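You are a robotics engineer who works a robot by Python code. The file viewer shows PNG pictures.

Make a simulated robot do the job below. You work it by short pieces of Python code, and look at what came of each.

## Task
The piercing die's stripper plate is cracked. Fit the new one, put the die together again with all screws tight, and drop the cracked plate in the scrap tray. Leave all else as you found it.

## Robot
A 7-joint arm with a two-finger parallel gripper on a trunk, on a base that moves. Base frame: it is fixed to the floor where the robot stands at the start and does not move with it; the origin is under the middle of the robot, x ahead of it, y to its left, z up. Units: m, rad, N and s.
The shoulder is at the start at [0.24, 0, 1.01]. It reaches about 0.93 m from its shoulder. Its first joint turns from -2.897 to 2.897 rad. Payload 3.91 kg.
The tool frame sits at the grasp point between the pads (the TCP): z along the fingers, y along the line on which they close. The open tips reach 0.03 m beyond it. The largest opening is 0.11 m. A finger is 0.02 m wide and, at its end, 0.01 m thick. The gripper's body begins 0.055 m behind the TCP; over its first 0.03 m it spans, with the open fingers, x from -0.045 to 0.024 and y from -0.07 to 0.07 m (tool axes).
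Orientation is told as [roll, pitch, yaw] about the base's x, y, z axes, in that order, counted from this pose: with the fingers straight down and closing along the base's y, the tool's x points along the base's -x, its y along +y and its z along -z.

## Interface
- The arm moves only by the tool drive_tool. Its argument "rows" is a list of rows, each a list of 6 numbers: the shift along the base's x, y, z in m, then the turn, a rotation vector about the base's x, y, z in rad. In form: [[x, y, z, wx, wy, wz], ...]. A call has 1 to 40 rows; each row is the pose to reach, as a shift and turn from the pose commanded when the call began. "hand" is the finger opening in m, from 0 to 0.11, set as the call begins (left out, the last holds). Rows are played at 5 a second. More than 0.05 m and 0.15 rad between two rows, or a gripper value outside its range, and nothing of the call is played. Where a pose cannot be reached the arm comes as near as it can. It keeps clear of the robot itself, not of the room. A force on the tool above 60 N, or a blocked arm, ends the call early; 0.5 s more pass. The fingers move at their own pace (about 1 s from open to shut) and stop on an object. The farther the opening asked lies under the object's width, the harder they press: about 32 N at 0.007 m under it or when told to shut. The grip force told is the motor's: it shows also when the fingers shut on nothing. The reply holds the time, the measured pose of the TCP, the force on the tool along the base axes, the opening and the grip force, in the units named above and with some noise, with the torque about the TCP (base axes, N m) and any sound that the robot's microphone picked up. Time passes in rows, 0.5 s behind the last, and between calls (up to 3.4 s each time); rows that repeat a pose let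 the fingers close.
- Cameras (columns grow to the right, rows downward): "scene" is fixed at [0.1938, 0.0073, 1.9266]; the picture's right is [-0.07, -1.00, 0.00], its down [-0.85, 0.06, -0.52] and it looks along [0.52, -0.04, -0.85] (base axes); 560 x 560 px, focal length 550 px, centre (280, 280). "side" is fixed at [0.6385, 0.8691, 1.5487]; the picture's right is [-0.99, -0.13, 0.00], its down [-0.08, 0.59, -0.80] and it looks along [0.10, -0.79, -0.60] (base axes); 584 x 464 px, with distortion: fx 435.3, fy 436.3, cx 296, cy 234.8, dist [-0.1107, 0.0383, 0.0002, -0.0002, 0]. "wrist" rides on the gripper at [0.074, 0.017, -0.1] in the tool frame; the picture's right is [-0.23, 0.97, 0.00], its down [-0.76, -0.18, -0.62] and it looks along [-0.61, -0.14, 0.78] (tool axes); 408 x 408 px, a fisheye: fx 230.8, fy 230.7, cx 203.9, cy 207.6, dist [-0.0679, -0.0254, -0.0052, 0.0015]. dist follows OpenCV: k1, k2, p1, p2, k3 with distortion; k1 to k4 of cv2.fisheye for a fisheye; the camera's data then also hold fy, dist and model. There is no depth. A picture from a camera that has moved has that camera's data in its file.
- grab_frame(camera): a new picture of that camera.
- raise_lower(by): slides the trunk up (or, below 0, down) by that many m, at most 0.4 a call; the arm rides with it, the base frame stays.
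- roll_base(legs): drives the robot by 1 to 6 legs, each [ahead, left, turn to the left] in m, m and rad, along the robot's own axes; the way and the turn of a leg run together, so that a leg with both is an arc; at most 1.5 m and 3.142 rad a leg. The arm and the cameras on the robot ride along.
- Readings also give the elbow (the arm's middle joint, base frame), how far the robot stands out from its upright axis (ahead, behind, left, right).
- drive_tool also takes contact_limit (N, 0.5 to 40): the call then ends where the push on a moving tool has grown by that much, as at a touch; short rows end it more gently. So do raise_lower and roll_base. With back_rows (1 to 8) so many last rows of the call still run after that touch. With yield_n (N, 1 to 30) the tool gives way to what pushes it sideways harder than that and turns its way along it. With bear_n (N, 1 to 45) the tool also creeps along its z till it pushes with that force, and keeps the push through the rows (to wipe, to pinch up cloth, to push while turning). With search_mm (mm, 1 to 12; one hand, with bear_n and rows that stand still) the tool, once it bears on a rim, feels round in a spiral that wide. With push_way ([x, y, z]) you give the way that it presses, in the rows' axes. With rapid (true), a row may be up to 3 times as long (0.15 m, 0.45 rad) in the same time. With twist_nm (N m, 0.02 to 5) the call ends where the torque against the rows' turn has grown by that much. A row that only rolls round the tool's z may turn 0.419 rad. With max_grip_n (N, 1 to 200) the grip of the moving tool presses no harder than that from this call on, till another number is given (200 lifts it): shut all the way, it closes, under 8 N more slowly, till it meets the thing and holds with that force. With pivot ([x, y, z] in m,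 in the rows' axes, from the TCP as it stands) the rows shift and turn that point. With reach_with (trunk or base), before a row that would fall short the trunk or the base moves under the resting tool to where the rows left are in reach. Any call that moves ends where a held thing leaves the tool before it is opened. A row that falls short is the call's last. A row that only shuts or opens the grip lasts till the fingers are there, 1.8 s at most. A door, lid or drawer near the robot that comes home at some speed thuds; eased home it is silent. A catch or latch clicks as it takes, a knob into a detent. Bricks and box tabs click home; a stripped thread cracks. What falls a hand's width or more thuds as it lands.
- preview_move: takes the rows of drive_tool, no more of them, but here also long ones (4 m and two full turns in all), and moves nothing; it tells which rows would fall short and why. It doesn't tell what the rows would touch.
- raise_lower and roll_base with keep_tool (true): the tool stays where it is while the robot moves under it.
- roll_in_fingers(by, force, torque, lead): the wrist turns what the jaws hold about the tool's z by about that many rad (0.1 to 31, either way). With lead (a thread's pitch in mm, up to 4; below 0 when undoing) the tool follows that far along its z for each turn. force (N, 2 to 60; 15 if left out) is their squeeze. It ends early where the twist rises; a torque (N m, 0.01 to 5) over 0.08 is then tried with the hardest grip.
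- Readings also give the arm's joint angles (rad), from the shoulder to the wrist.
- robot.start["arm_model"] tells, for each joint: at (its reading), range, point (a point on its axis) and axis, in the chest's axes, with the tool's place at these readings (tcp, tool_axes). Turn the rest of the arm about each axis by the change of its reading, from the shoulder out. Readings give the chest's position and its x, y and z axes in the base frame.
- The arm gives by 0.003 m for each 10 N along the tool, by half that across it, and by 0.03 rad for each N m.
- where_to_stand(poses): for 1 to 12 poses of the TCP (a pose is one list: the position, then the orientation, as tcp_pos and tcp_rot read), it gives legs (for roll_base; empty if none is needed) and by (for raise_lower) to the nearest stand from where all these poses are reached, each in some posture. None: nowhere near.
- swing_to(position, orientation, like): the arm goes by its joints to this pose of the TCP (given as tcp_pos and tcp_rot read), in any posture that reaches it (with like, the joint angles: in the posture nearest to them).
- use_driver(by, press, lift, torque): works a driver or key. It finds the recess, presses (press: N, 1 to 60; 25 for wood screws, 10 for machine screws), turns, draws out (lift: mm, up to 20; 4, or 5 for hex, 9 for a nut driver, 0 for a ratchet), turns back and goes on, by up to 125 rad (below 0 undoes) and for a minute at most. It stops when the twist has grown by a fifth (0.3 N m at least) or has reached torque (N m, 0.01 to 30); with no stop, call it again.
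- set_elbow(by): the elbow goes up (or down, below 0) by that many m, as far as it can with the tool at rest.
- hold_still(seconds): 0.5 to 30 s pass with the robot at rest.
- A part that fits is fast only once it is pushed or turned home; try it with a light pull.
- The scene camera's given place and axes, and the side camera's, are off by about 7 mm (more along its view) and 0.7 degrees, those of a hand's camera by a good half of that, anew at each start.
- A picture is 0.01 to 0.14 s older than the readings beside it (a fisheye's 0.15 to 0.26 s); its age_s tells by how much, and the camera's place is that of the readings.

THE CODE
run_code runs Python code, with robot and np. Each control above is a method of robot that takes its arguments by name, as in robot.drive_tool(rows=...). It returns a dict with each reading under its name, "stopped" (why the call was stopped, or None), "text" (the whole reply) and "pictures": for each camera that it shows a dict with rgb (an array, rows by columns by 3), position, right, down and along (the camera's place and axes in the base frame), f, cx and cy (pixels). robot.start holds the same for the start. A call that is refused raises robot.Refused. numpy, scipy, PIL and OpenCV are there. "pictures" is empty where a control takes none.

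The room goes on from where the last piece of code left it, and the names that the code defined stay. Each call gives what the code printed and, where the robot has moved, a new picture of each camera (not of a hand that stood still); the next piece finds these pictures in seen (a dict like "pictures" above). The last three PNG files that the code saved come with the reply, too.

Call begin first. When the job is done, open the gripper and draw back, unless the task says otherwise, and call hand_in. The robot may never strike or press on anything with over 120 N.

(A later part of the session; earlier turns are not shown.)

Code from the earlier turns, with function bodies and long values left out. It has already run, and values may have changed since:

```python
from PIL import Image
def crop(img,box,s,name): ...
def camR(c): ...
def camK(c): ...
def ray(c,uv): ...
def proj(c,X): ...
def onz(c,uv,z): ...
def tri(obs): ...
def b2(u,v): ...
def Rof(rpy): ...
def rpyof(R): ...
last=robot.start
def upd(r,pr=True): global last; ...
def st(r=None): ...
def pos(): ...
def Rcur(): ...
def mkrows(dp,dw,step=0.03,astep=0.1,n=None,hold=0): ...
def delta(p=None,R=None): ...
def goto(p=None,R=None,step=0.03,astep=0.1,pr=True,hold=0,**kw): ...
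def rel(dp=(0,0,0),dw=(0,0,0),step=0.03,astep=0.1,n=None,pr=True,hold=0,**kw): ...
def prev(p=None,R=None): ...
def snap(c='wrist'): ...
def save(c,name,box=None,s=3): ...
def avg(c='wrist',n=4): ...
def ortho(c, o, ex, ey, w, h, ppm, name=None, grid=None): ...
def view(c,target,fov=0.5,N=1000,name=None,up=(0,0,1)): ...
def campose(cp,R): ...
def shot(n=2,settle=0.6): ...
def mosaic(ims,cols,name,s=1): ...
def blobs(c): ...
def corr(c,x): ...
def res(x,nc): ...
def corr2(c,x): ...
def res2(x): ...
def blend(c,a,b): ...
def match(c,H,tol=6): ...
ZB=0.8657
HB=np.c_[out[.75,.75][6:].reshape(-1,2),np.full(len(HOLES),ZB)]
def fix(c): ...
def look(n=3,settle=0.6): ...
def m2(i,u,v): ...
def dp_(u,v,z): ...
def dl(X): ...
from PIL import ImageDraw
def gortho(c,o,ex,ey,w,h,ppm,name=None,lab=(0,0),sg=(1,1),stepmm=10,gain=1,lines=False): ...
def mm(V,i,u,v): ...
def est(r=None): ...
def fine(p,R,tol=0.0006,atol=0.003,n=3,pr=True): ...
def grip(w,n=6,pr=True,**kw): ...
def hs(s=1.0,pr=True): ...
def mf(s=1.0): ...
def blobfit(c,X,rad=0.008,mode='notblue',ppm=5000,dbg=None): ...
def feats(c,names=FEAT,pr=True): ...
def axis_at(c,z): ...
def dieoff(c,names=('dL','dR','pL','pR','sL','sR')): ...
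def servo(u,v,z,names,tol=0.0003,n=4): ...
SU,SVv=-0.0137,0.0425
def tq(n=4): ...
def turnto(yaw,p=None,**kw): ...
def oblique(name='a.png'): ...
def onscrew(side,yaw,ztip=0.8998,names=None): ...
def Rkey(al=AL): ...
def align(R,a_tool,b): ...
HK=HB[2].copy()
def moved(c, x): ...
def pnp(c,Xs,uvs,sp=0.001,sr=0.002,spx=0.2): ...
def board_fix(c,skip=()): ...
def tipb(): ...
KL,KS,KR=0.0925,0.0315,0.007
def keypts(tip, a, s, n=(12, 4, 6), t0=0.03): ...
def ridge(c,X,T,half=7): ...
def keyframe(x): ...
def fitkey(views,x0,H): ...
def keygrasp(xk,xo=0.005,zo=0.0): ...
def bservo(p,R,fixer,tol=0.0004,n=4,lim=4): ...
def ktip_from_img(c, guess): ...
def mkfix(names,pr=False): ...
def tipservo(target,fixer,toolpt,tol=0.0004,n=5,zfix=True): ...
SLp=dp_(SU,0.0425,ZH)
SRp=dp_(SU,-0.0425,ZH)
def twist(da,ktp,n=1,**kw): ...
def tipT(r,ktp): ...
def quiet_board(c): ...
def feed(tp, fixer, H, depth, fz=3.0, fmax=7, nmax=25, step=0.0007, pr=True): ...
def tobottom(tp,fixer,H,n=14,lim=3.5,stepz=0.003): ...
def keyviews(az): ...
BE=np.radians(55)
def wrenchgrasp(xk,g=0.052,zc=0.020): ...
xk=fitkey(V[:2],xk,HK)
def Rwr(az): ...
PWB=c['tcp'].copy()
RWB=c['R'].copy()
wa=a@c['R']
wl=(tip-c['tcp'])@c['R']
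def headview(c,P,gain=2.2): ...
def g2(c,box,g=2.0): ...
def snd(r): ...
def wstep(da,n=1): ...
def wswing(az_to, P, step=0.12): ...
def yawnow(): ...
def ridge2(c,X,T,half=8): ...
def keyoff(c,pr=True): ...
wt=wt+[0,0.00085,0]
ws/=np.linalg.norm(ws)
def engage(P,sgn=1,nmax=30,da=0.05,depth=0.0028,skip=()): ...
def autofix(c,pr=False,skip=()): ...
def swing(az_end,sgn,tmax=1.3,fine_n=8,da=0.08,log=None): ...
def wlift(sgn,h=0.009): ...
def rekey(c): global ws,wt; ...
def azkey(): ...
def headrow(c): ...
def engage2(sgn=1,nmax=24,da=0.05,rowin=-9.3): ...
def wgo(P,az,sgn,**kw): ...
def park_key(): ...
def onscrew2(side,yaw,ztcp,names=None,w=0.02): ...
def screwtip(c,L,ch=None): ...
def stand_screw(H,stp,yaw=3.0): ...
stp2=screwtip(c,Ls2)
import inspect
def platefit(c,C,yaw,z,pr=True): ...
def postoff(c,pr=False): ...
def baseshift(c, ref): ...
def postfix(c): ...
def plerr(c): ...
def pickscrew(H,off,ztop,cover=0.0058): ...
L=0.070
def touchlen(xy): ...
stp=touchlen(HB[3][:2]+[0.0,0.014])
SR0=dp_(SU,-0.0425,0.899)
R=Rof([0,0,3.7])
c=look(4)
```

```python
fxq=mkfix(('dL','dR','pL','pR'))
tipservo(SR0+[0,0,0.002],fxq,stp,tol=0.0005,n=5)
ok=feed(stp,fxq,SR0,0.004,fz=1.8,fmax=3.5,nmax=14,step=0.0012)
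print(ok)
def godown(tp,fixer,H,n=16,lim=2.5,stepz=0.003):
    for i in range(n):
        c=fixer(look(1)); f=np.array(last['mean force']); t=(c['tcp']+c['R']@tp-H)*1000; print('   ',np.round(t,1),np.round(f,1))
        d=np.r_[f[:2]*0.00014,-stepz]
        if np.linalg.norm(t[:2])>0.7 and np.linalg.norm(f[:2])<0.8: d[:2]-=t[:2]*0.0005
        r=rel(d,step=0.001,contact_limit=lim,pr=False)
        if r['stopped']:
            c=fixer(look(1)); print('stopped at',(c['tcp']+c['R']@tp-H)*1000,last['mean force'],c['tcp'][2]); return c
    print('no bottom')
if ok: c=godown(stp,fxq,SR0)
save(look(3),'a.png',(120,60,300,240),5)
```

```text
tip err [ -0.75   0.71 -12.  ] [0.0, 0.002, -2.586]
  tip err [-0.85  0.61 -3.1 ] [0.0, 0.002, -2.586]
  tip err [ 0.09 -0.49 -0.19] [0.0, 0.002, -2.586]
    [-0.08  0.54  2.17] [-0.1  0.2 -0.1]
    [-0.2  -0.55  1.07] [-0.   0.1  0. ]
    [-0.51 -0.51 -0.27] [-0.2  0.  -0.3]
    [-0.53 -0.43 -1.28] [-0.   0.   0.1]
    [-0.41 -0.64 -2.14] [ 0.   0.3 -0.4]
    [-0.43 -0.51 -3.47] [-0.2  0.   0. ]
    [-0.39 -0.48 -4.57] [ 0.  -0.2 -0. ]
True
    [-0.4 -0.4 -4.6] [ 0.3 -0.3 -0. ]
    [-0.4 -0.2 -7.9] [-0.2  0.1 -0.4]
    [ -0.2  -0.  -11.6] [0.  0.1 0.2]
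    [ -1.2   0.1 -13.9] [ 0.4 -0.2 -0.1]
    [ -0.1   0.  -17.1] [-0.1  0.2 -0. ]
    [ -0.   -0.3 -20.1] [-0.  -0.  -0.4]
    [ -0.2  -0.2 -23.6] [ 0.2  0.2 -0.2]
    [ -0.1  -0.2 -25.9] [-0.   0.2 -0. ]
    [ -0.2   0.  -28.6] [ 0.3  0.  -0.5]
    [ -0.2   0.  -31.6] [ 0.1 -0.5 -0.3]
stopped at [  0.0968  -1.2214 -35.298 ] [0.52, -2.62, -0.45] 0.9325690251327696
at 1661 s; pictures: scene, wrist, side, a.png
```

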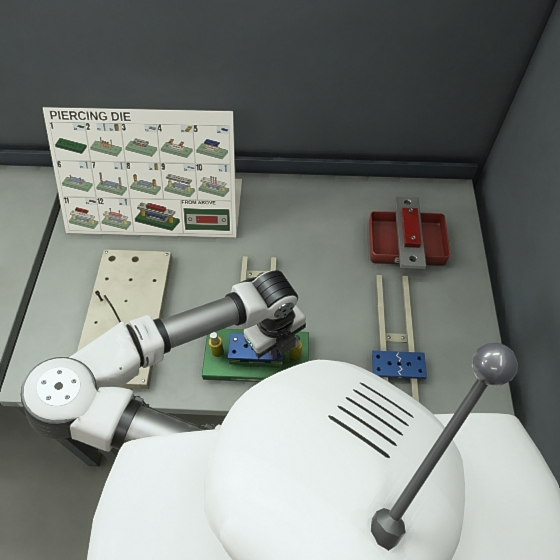

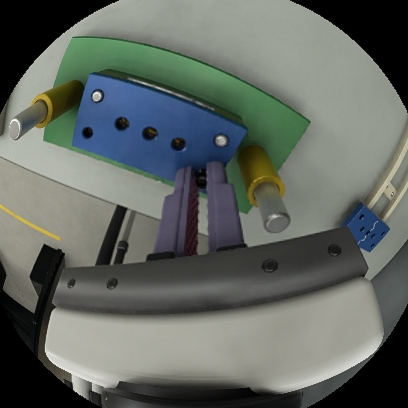

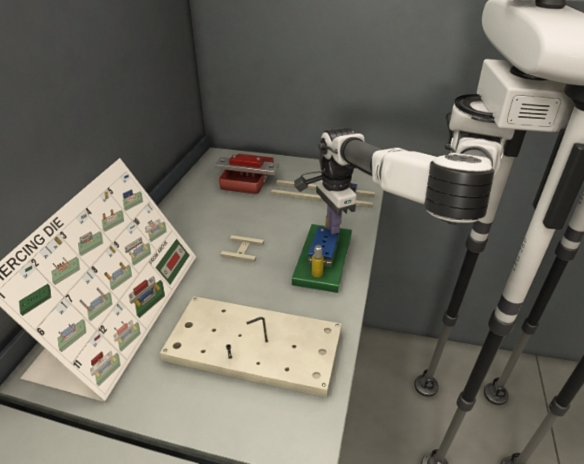

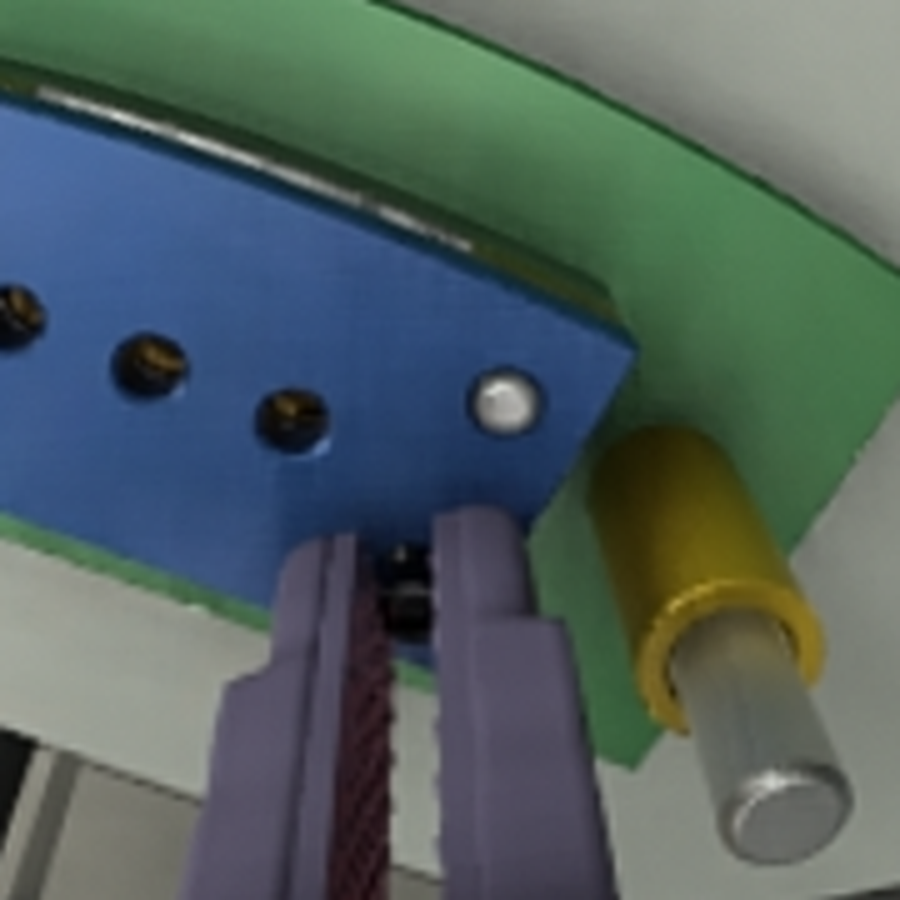

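```python
for i in range(4):
    f=mf(0.7); print(f,last['torque'])
    if np.linalg.norm(f[:2])<0.8 and 0.8<f[2]<3: break
    rel([f[0]*0.00016,f[1]*0.00016,(f[2]-1.8)*0.0002],pr=False)
print(fxq(look(2))['tcp'])
r=robot.roll_in_fingers(by=14,force=20,lead=0.9); upd(r); print(r['text'])
c=fxq(look(3)); print(c['tcp'],dl(c['tcp']))
save(c,'a.png',(120,60,300,240),5)
```

```text
[ 0.6  -3.2  -0.07] [-0.02, 0.02, 0.02]
[ 0.51 -3.1   0.24] [-0.09, 0.01, 0.01]
[ 0.27 -0.73  0.09] [-0.01, 0.02, 0.0]
[-0.17 -0.04 -0.05] [-0.01, -0.04, 0.0]
[ 0.6535 -0.0097  0.9325]
t 1710.8 pos [0.654, -0.0088, 0.9291] rot [0.0, 0.013, 2.259] F [-0.4, -0.1, -1.0] T [-0.03, 0.0, 0.0] w 0.0155 g 0.1 stop: None
   >> mean force: [-0.45, -0.37, 0.04]
   >> fingers rolled: 13.998
   >> strokes: 6
time_s: 1710.8
tcp_pos: [0.654, -0.0088, 0.9291]
tcp_rot: [0.0, 0.013, 2.259]
contact_force: [-0.4, -0.1, -1.0]
mean force: [-0.45, -0.37, 0.04]
torque: [-0.03, 0.0, 0.0]
width: 0.0155
grip_force: 0.1
joint angles: [-1.335, 1.902, 1.663, 2.471, 1.433, 1.244, -0.218]
elbow: [0.4629, 0.2848, 1.2413]
trunk travel left (down, up): [-0.642, 0.041]
robot x, y, heading: [0.1108, -0.0394, 0.003]
stands out: [0.601, 0.34, 0.398, 0.34]
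chest position: [0.25, -0.0403, 1.1264]
chest axes: [[1.0, 0.0006, 0.0], [-0.0006, 1.0, 0.0], [0.0, 0.0, 1.0]]
fingers rolled: 13.998
strokes: 6
die corr [ 0.1  0.5 -0.6  0.  -0.1 -0.1] e 2.54
[ 0.6538 -0.008   0.9287] [-0.0135 -0.0412  0.9287]
at 1711 s; pictures: scene, wrist, side, a.png
```

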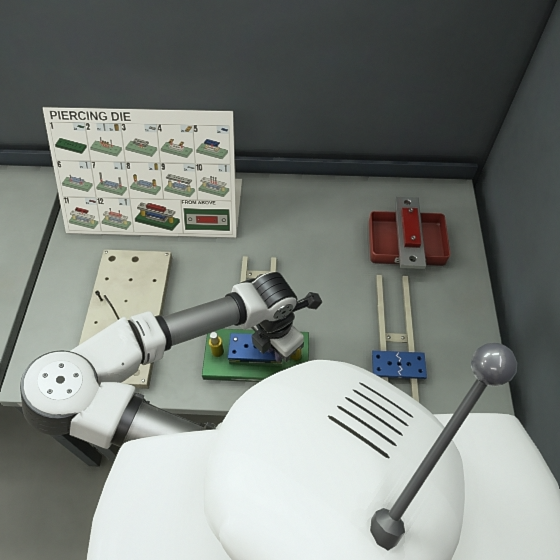

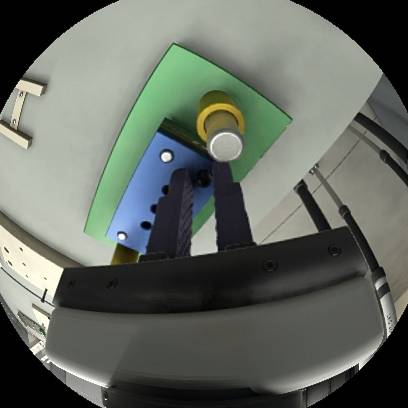

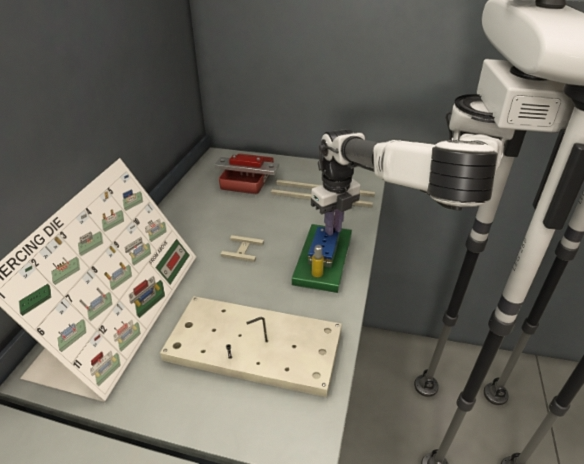

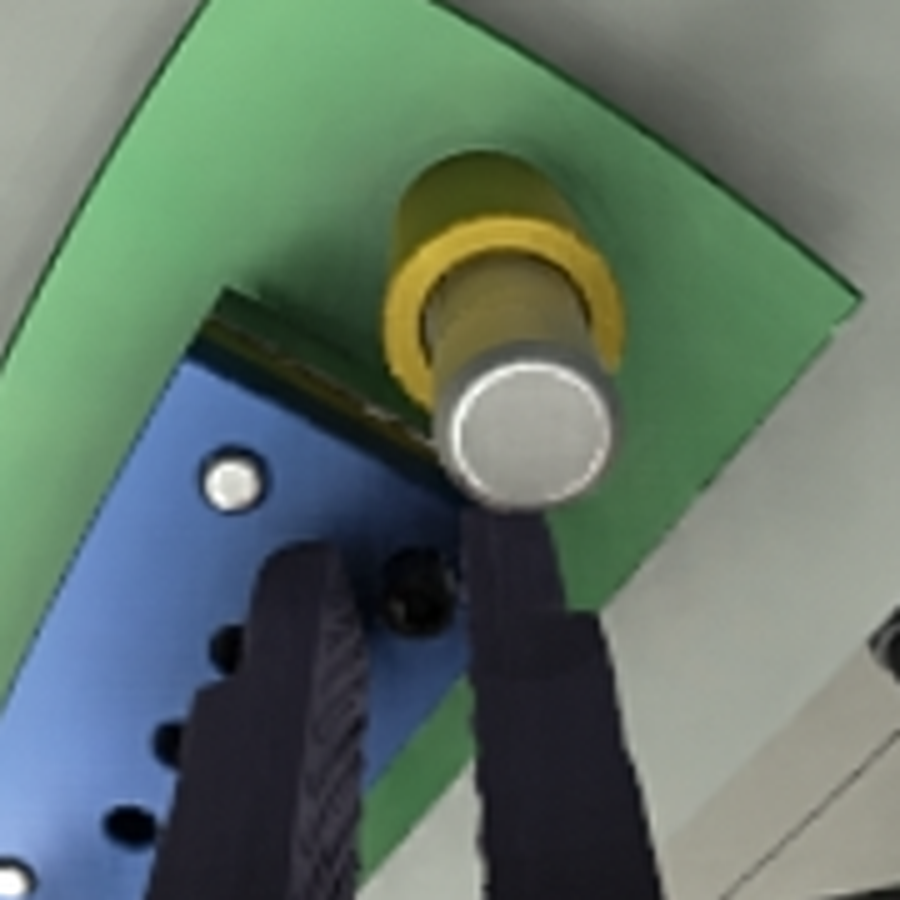

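```python
c=oblique('a.png')
```

```text
at 1720 s; pictures: scene, wrist, side, a.png
```

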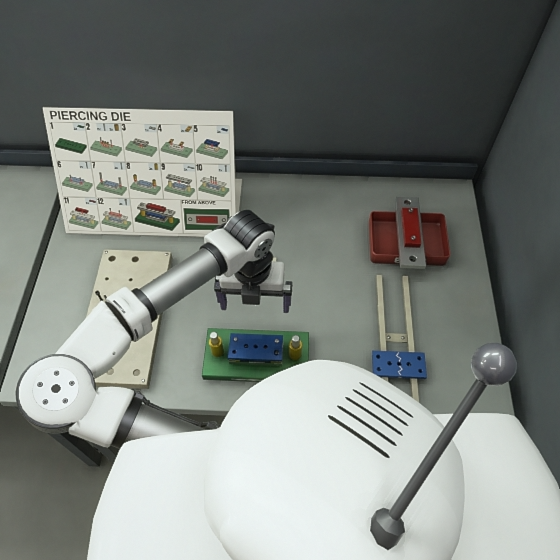

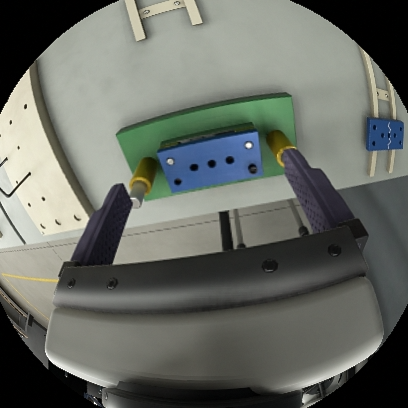

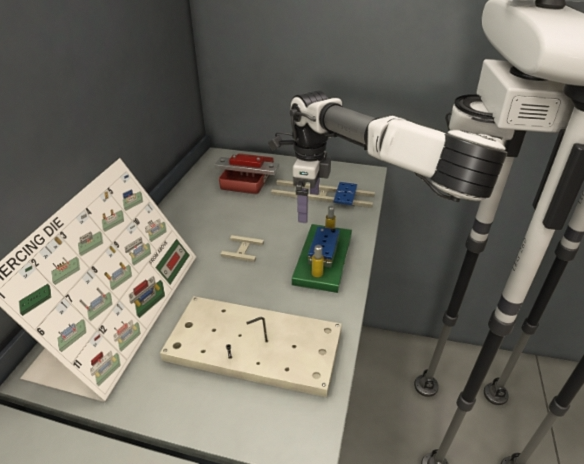

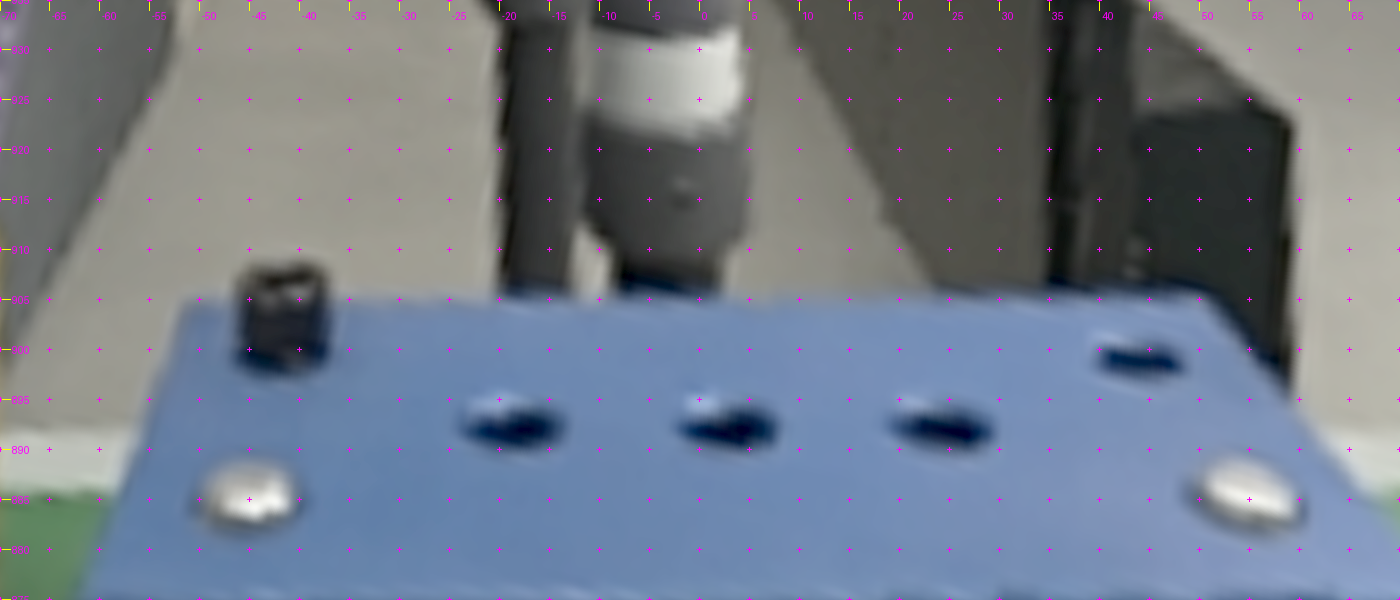

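```python
c=onscrew2(-1,3.7,0.9325,w=0.018)
r=robot.roll_in_fingers(by=18,force=20,lead=0.7); upd(r); print(r['text'].split('chest axes')[1])
c=look(3); print(c['tcp'],dl(c['tcp']))
save(c,'a.png',(120,60,300,240),5)
```

```text
servo err [ 1.37 -1.67  0.  ] z 0.945 [-0.004, -0.005, -2.583]
servo err [ 0.24 -0.37  0.  ] z 0.9448 [-0.004, -0.005, -2.583]
servo err [-0.33  0.18  0.  ] z 0.9342 [-0.004, -0.005, -2.583]
t 1788.5 pos [0.6541, -0.0092, 0.9321] rot [0.0, -0.005, 1.434] F [0.3, 0.0, -0.1] T [0.01, 0.0, -0.01] w 0.0155 g 0.0 stop: it turns too hard, or the strokes slip, at about 0.16 N m
   >> mean force: [0.13, -0.22, -0.09]
   >> fingers rolled: 15.411
   >> strokes: 8
   >> stopped: it turns too hard, or the strokes slip, at about 0.16 N m
: [[1.0, 0.0006, 0.0], [-0.0006, 1.0, 0.0], [0.0, 0.0, 1.0]]
fingers rolled: 15.411
strokes: 8
stopped: it turns too hard, or the strokes slip, at about 0.16 N m
[ 0.6538 -0.0095  0.9317] [-0.0133 -0.0427  0.9317]
at 1789 s; pictures: scene, wrist, side, a.png
```

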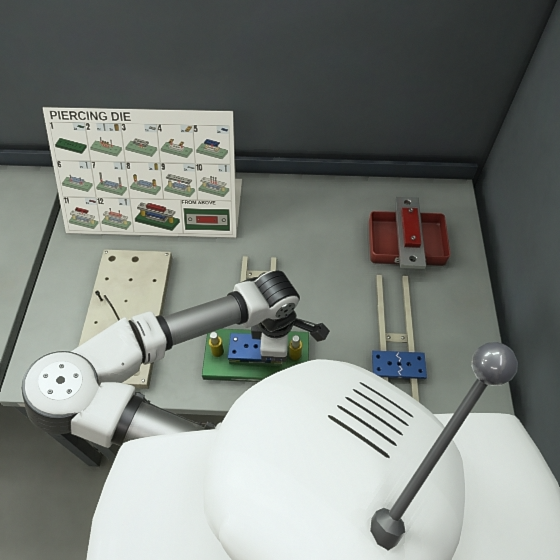

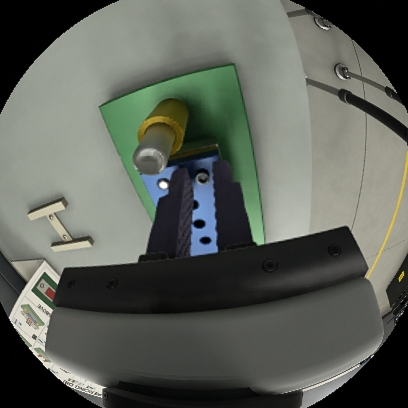

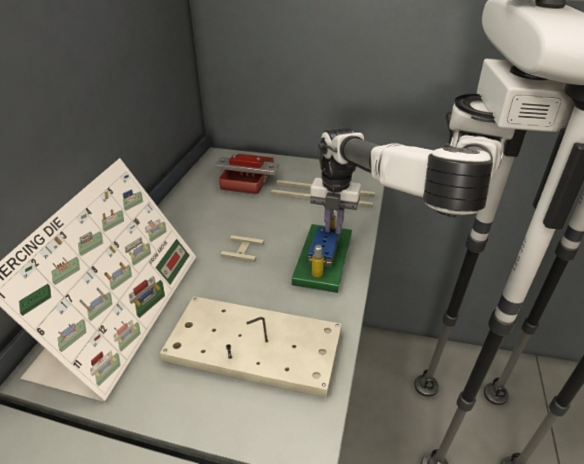

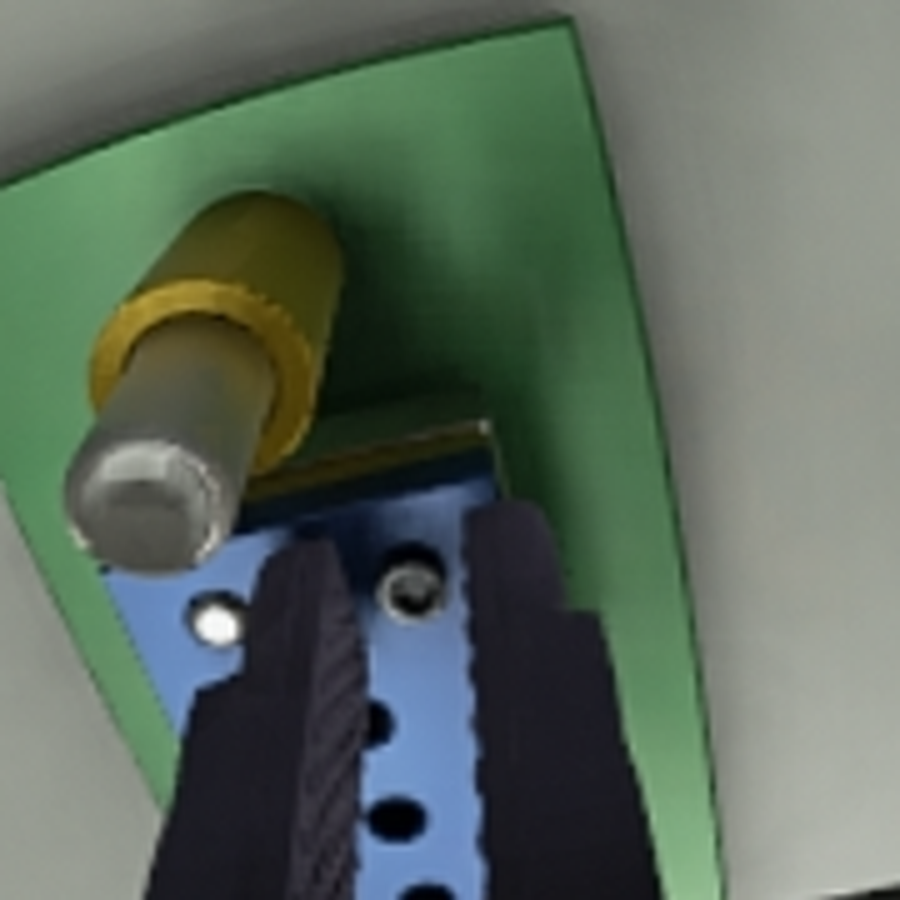

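```python
goto([pos()[0],pos()[1],1.02],step=0.012,pr=False)
turnto(3.0,[0.75,0.22,1.03])
c=pickscrew(HB[5],np.array([0.0001,0.0003]),0.8995)
save(c,'a.png',(140,100,270,230),6)
grip(0.0,6); c=quiet_board(look(2)); print(c['tcp'],last['mean force'])
for i in range(2):
    r=rel((0,0,0.009),step=0.0015,contact_limit=5,pr=False); print(mf(0.6),r['stopped'])
    if r['stopped']: break
rel((0,0,0.010),step=0.004,pr=False)
c=look(5); print(last['width'],last['grip_force'],screwtip(c,0.069))
save(c,'b.png',(160,120,250,210),8)
```

```text
err [-2.33  0.59 -2.56] [-4.6 -3.1  7.2]
  err [ 0.92  0.13 -0.5 ] [ 6.   7.1 -2.3]
  err [ 0.56  0.38 -0.66] [-3.4 -3.4 -2.3]
  err [1.51 1.34 0.27] [-3.3 -2.9 -1.2]
  err [ 0.03 -0.17  1.05] [-3.4 -3.6 -2.7]
  err [-0.04 -0.12 -0.09] [ 4.7 -2.3 -1.9]
t 1808.4 pos [0.8258, 0.3721, 0.9246] rot [0.005, -0.002, 3.005] F [0.8, 0.5, 0.6] T [0.01, 0.02, 0.0] w 0.0085 g 32.0 stop: None
   >> mean force: [0.01, 0.02, -0.03]
   >> joints allow a turn about the tool's z of: [2.618, -3.316]
[0.8253 0.3712 0.9235] [0.02, 0.01, 0.03]
[-0.57 -0.39 -0.29] None
[-0.07  0.08 -0.04] None
0.0085 32.6 [-0.0005 -0.0002  0.069 ]
at 1815 s; pictures: scene, wrist, side, a.png, b.png
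```

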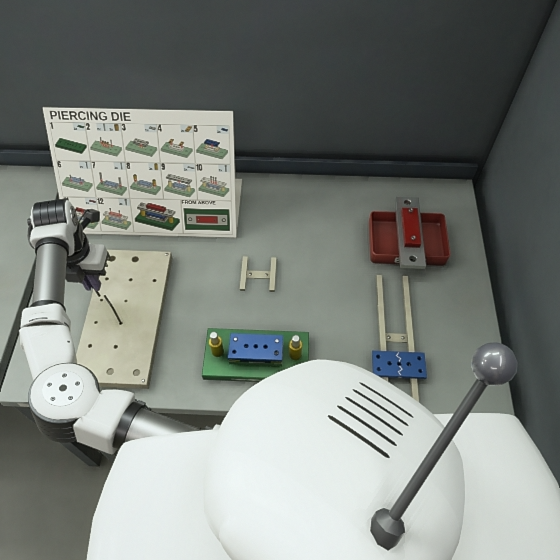

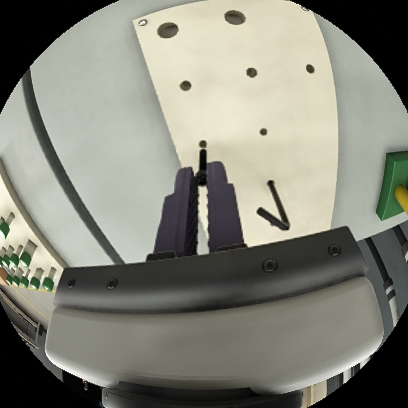

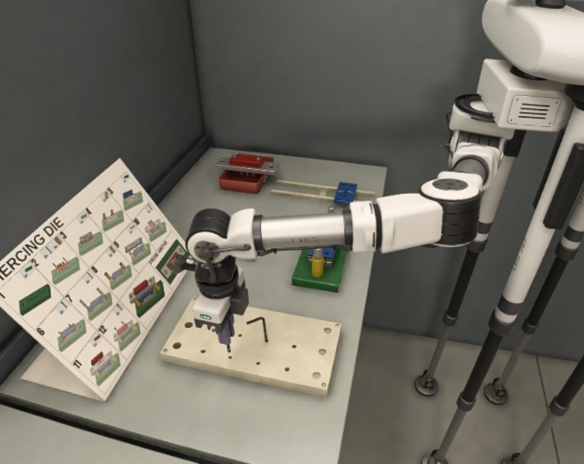

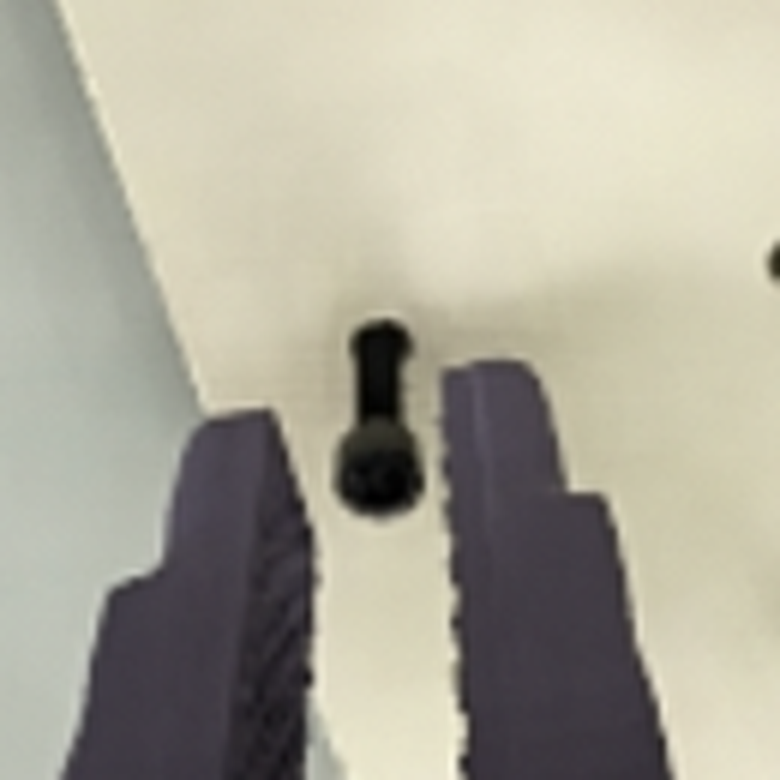

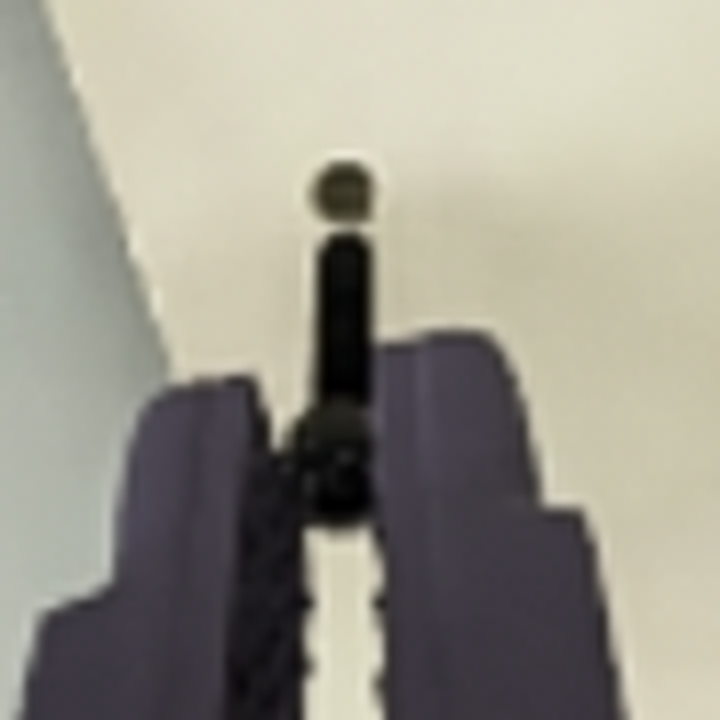

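```python
stp=touchlen(HB[5][:2]+[0.0,0.014])
goto([pos()[0],pos()[1],1.04],step=0.015,pr=False)
turnto(3.4,dp_(SU,0.0425,1.04))
SL0=dp_(SU,0.0425,0.899); R=Rof([0,0,3.4])
goto(SL0+[0,0,0.008]-R@stp,R,step=0.01,contact_limit=3)
c=look(4); feats(c,('dL','dR','pL','pR'))
tipservo(SL0+[0,0,0.002],fxq,stp,tol=0.0005,n=5)
ok=feed(stp,fxq,SL0,0.004,fz=1.8,fmax=3.5,nmax=14,step=0.0012)
print(ok)
if ok: c=godown(stp,fxq,SL0,n=11)
save(look(3),'a.png',(120,60,300,240),5)
```

```text
touch True [0.0, 0.13, 0.29] L 0.07003680618247266
[-0.0001 -0.0001  0.07  ]
t 1828.9 pos [0.6638, 0.0751, 0.9769] rot [0.005, -0.002, -2.889] F [0.1, -0.5, -0.5] T [0.02, -0.01, 0.01] w 0.0085 g 32.3 stop: None
   >> joints allow a turn about the tool's z of: [4.014, -1.571]
dL [-0.39  0.16] d9.1 | dR [-0.2 -0.5] d9.2 | pL [-0.06  0.17] d9.0 | pR [-0.09 -0.09] d9.2 | 
  tip err [ 0.34  0.36 -5.43] [0.005, -0.002, -2.889]
  tip err [ 0.41  0.26 -0.04] [0.005, -0.002, -2.889]
    [-0.4  -0.24  2.05] [ 0.2 -0.   0.2]
    [-0.44 -0.36  0.97] [ 0.2  0.1 -0.5]
    [-0.38 -0.3   0.31] [-0.2 -0.2 -0.1]
    [-0.29 -0.19 -1.32] [ 0.  -0.1  0. ]
    [-0.31 -0.21 -2.14] [ 0.2 -0.  -0.3]
    [-0.43 -0.35 -4.62] [-0.2  0.1 -0.2]
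True
    [-0.4 -0.3 -4.6] [ 0.3 -0.1 -0.2]
    [ 0.5 -0.2 -6.6] [-0.1  0.   0. ]
    [ -0.3   0.  -11. ] [ 0.3 -0.2 -0.4]
    [ -0.2   0.1 -13.1] [0.  0.  0.1]
    [ -0.4  -0.1 -15.5] [-0.1 -0.1 -0.1]
    [ -0.4  -0.8 -19. ] [ 0. -0.  0.]
    [ -0.2  -0.6 -21.8] [ 0.1 -0.2 -0.1]
    [ -0.2  -0.6 -25. ] [-0.3 -0.4  0.1]
    [ -0.1  -0.5 -28.6] [-0.  -0.1 -0.1]
    [ -0.2  -0.6 -31. ] [ 0.   0.  -0.1]
    [ -0.2  -0.5 -34.3] [-0.4 -0.2 -0.4]
stopped at [  0.1382  -0.3811 -35.9802] [-0.24, 0.14, -0.12] 0.933056062545336
at 1857 s; pictures: scene, wrist, side, a.png
```

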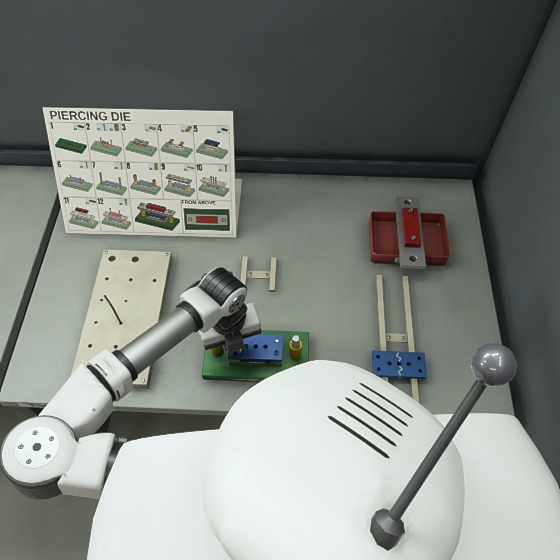

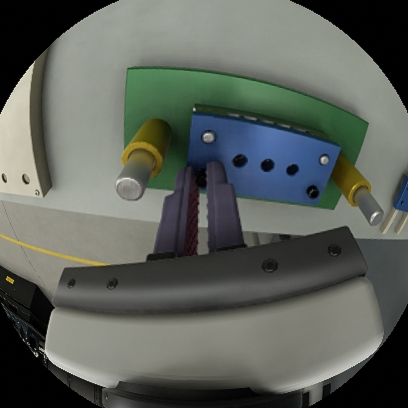

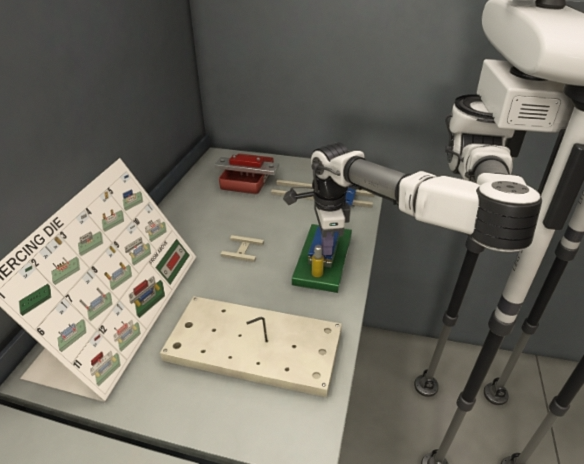

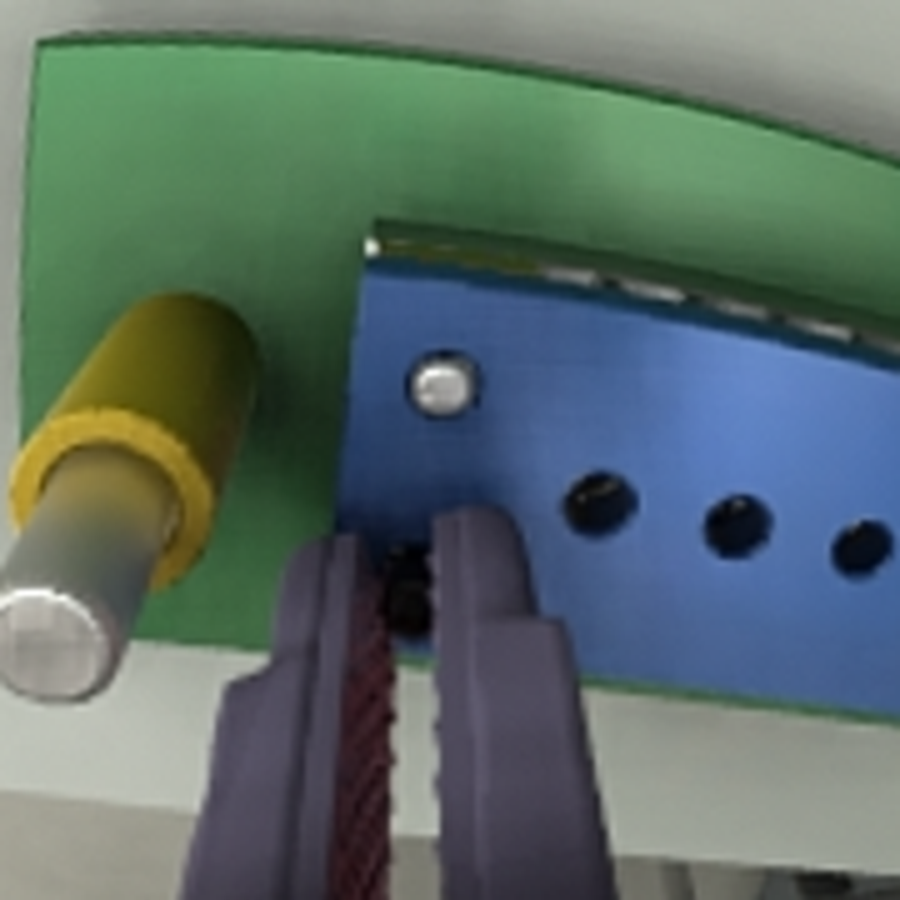

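```python
for i in range(4):
    f=mf(0.7); print(f,last['torque'])
    if np.linalg.norm(f[:2])<0.8 and 0.6<f[2]<3: break
    rel([f[0]*0.00016,f[1]*0.00016,(f[2]-1.8)*0.0002],pr=False)
print(fxq(look(2))['tcp'])
r=robot.roll_in_fingers(by=14,force=20,lead=0.9); upd(r); print(r['text'].split('chest axes')[1])
c=look(3); print(c['tcp'],dl(c['tcp']))
c=oblique('a.png')
```

```text
[-0.03 -0.39 -0.09] [0.06, 0.0, 0.02]
[-0.47 -0.04 -0.03] [0.04, 0.02, -0.05]
[-0.11 -0.04  2.66] [0.0, 0.01, 0.0]
[0.664  0.0751 0.9331]
t 1910.2 pos [0.6632, 0.0756, 0.9295] rot [0.006, 0.004, 1.96] F [1.0, -0.4, -0.6] T [-0.02, 0.02, 0.0] w 0.0158 g 0.0 stop: None
   >> mean force: [-0.03, 0.04, 0.19]
   >> fingers rolled: 13.998
   >> strokes: 6
: [[1.0, 0.0006, 0.0], [-0.0006, 1.0, 0.0], [0.0, 0.0, 1.0]]
fingers rolled: 13.998
strokes: 6
[0.663  0.0758 0.9295] [-0.0144  0.0431  0.9295]
at 1920 s; pictures: scene, wrist, side, a.png
```

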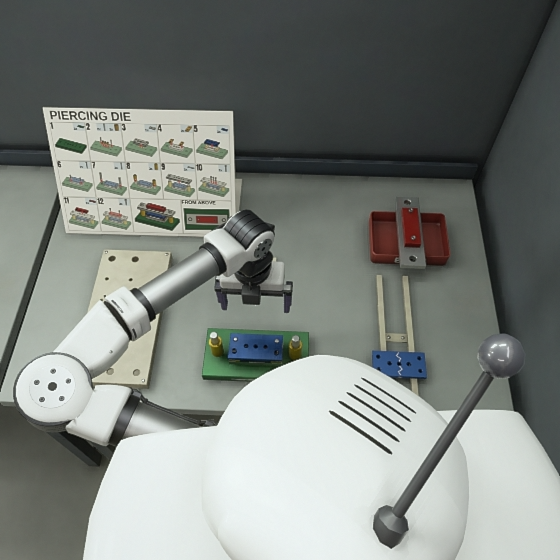

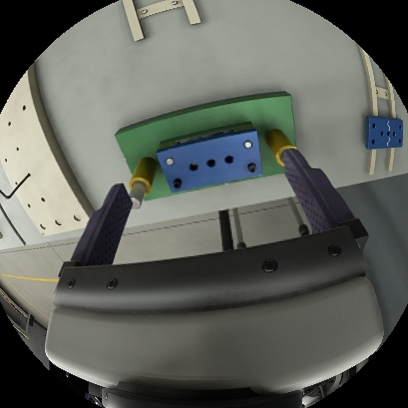

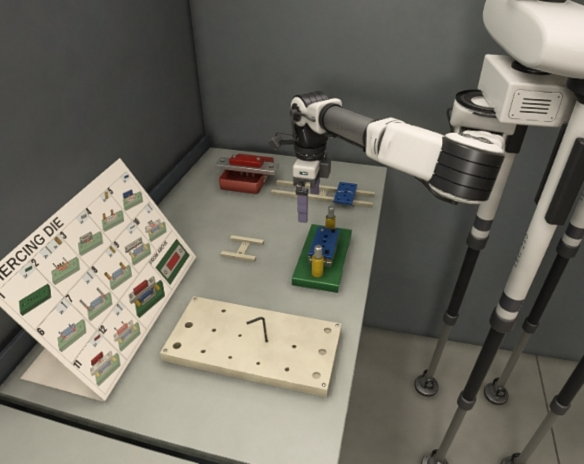

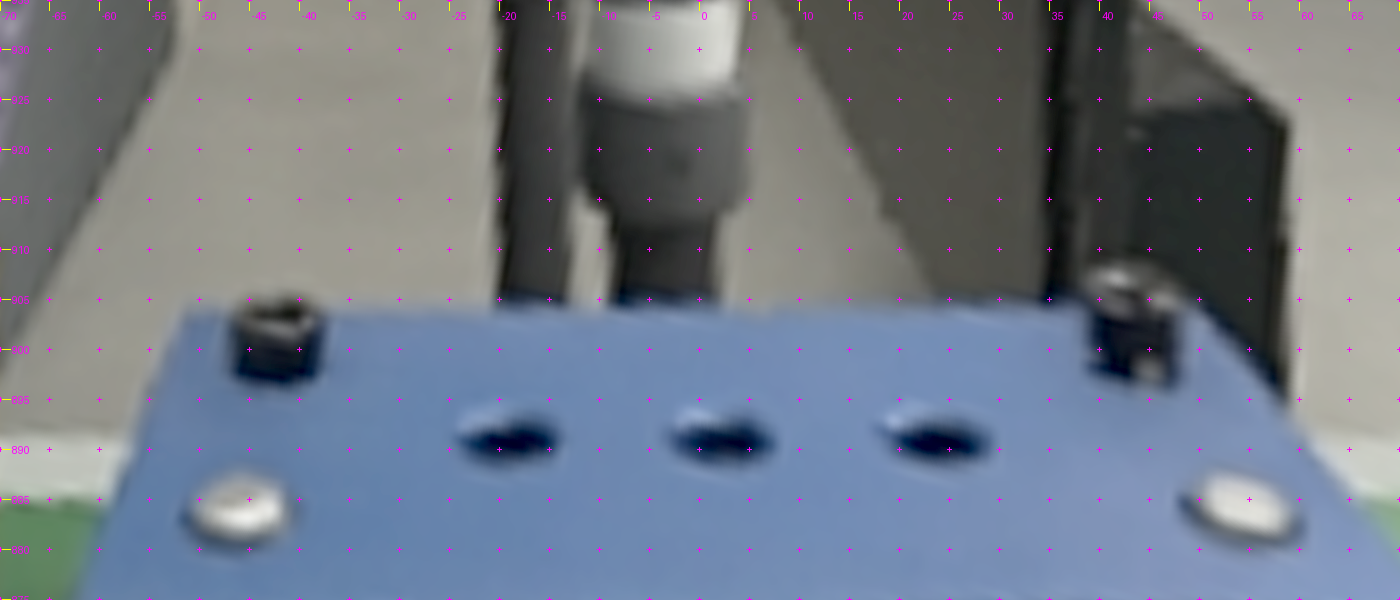

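```python
c=onscrew2(1,3.4,0.932,w=0.018)
r=robot.roll_in_fingers(by=20,force=20,lead=0.7); upd(r); print(r['text'].split('chest axes')[1])
c=look(3); print(c['tcp'],dl(c['tcp']))
c=oblique('a.png')
```

```text
servo err [0.27 0.78 0.  ] z 0.9449 [-0.002, -0.008, -2.886]
servo err [-1.04 -0.18  0.  ] z 0.9452 [-0.002, -0.008, -2.886]
servo err [-0.17 -0.47  0.  ] z 0.9456 [-0.002, -0.008, -2.886]
servo err [0.16 0.99 0.  ] z 0.9318 [-0.002, -0.008, -2.886]
servo err [ 0.97 -0.19  0.  ] z 0.9328 [-0.002, -0.008, -2.886]
servo err [-0.64 -0.42  0.  ] z 0.9334 [-0.002, -0.008, -2.886]
t 1995.6 pos [0.6622, 0.0756, 0.9315] rot [0.002, -0.019, 1.3] F [-0.2, -1.0, 0.1] T [0.01, 0.01, 0.01] w 0.0169 g 0.0 stop: it turns too hard, or the strokes slip, at about 0.19 N m
   >> mean force: [0.02, -0.08, 0.14]
   >> fingers rolled: 15.341
   >> strokes: 8
   >> stopped: it turns too hard, or the strokes slip, at about 0.19 N m
: [[1.0, 0.0006, 0.0], [-0.0006, 1.0, 0.0], [0.0, 0.0, 1.0]]
fingers rolled: 15.341
strokes: 8
stopped: it turns too hard, or the strokes slip, at about 0.19 N m
[0.6618 0.0755 0.9316] [-0.0155  0.0426  0.9316]
at 2006 s; pictures: scene, wrist, side, a.png
```

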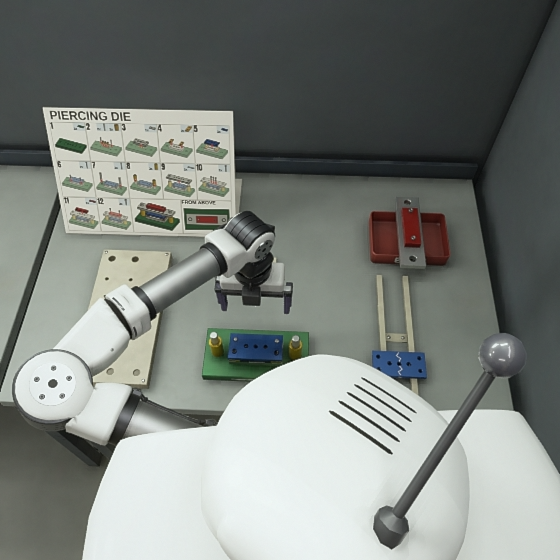

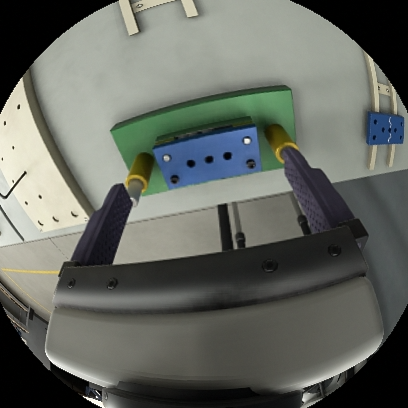

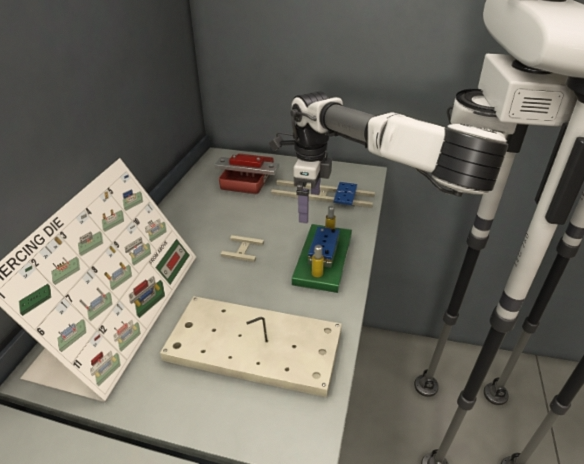

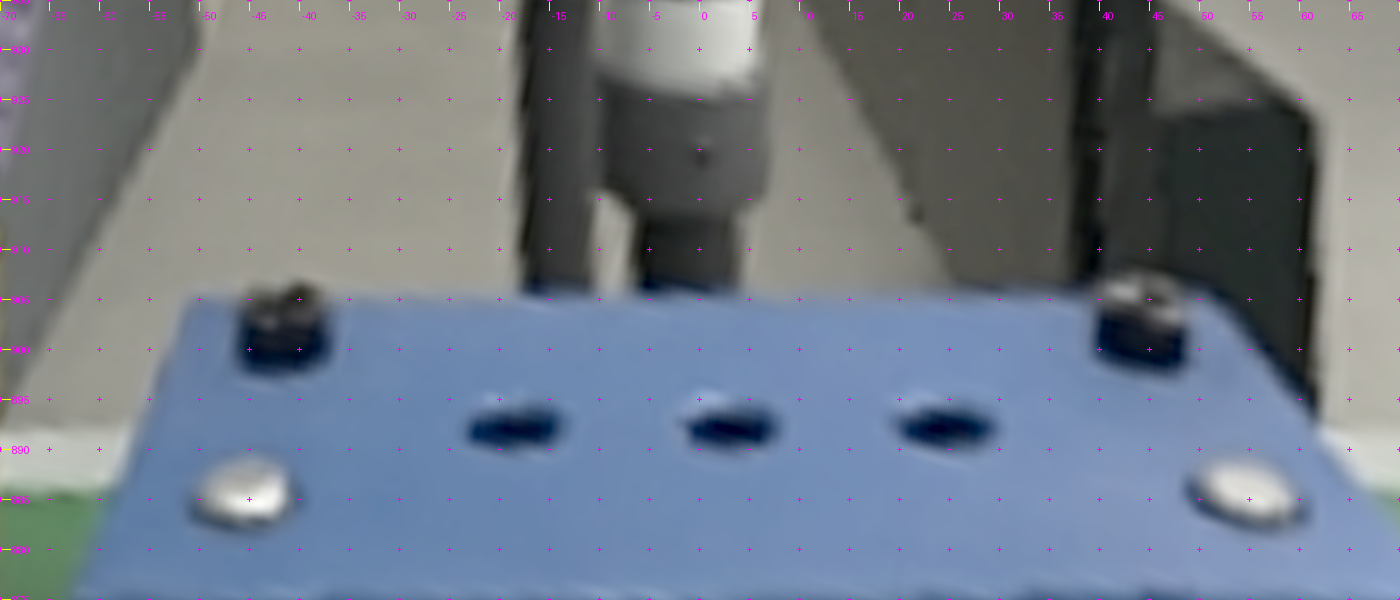

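```python
print('xk',xk,'PWB',PWB,rpyof(RWB),'wa',wa,'ws',ws,'wt',wt,'wl',wl,KL,BE,SLp,SRp)
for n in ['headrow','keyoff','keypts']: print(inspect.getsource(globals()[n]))
goto(dp_(0.04,0,1.03),pr=False)
turnto(2.2,[0.74,0.25,1.03])
V=[]
for yaw,pit,z in ((2.17,-0.4,0.98),(0.6,-0.2,0.99)):
    p=pos()
    if p[2]<0.995: goto([p[0],p[1],1.0],pr=False)
    R=Rof([0,pit,yaw]); d=np.array([np.cos(yaw),np.sin(yaw),0])
    goto(None,[0,0,yaw],astep=0.14,hand=0.11,pr=False)
    goto(np.r_[HK[:2],z]-d*0.02*abs(pit)/0.4,R,astep=0.14,pr=False); V.append(board_fix(look(3)))
xk_old=np.array(xk); xk=fitkey(V,xk_old,HK); print(xk_old,xk)
ims=[]
for c in V:
    I=Image.fromarray(c['rgb']).resize((1224,1224),Image.BICUBIC); d=ImageDraw.Draw(I)
    for u,v in proj(c,keypts(*keyframe(xk))[0]): d.ellipse([(u+.5)*3-1,(v+.5)*3-1,(u+.5)*3+1,(v+.5)*3+1],fill=(255,0,0))
    ims.append(np.array(I)[200:800,300:900])
mosaic(ims,2,'a.png')
```

```text
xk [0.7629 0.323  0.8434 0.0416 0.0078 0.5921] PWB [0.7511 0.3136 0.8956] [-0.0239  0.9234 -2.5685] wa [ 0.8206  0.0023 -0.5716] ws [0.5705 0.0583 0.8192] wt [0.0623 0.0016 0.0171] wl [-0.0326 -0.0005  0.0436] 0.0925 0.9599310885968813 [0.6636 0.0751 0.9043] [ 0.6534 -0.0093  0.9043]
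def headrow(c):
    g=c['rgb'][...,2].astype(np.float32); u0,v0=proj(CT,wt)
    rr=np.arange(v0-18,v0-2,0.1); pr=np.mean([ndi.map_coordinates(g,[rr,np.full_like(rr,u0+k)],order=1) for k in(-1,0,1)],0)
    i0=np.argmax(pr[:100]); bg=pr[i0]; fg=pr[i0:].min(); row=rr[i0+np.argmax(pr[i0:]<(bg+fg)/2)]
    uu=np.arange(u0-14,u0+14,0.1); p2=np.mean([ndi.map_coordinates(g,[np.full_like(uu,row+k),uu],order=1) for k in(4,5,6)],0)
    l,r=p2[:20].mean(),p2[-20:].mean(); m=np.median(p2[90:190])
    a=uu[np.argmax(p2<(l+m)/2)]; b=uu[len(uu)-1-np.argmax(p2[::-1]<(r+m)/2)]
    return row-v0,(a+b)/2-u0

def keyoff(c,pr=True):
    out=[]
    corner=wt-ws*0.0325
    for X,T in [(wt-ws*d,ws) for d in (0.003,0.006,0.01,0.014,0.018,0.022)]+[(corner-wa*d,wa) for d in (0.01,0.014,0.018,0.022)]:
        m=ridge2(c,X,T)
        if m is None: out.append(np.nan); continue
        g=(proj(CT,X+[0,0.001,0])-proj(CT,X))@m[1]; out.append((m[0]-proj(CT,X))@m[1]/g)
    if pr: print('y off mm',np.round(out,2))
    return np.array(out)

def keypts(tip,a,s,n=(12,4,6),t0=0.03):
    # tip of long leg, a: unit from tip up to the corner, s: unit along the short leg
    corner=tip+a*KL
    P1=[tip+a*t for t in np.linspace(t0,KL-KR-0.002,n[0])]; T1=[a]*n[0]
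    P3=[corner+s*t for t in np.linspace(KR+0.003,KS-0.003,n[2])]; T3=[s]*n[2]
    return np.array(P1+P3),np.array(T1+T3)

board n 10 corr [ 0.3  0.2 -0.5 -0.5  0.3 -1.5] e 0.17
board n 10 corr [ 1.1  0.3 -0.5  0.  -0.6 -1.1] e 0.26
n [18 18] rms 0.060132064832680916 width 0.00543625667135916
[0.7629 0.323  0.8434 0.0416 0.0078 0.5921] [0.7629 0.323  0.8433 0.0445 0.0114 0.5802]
at 2016 s; pictures: scene, wrist, side, a.png
```

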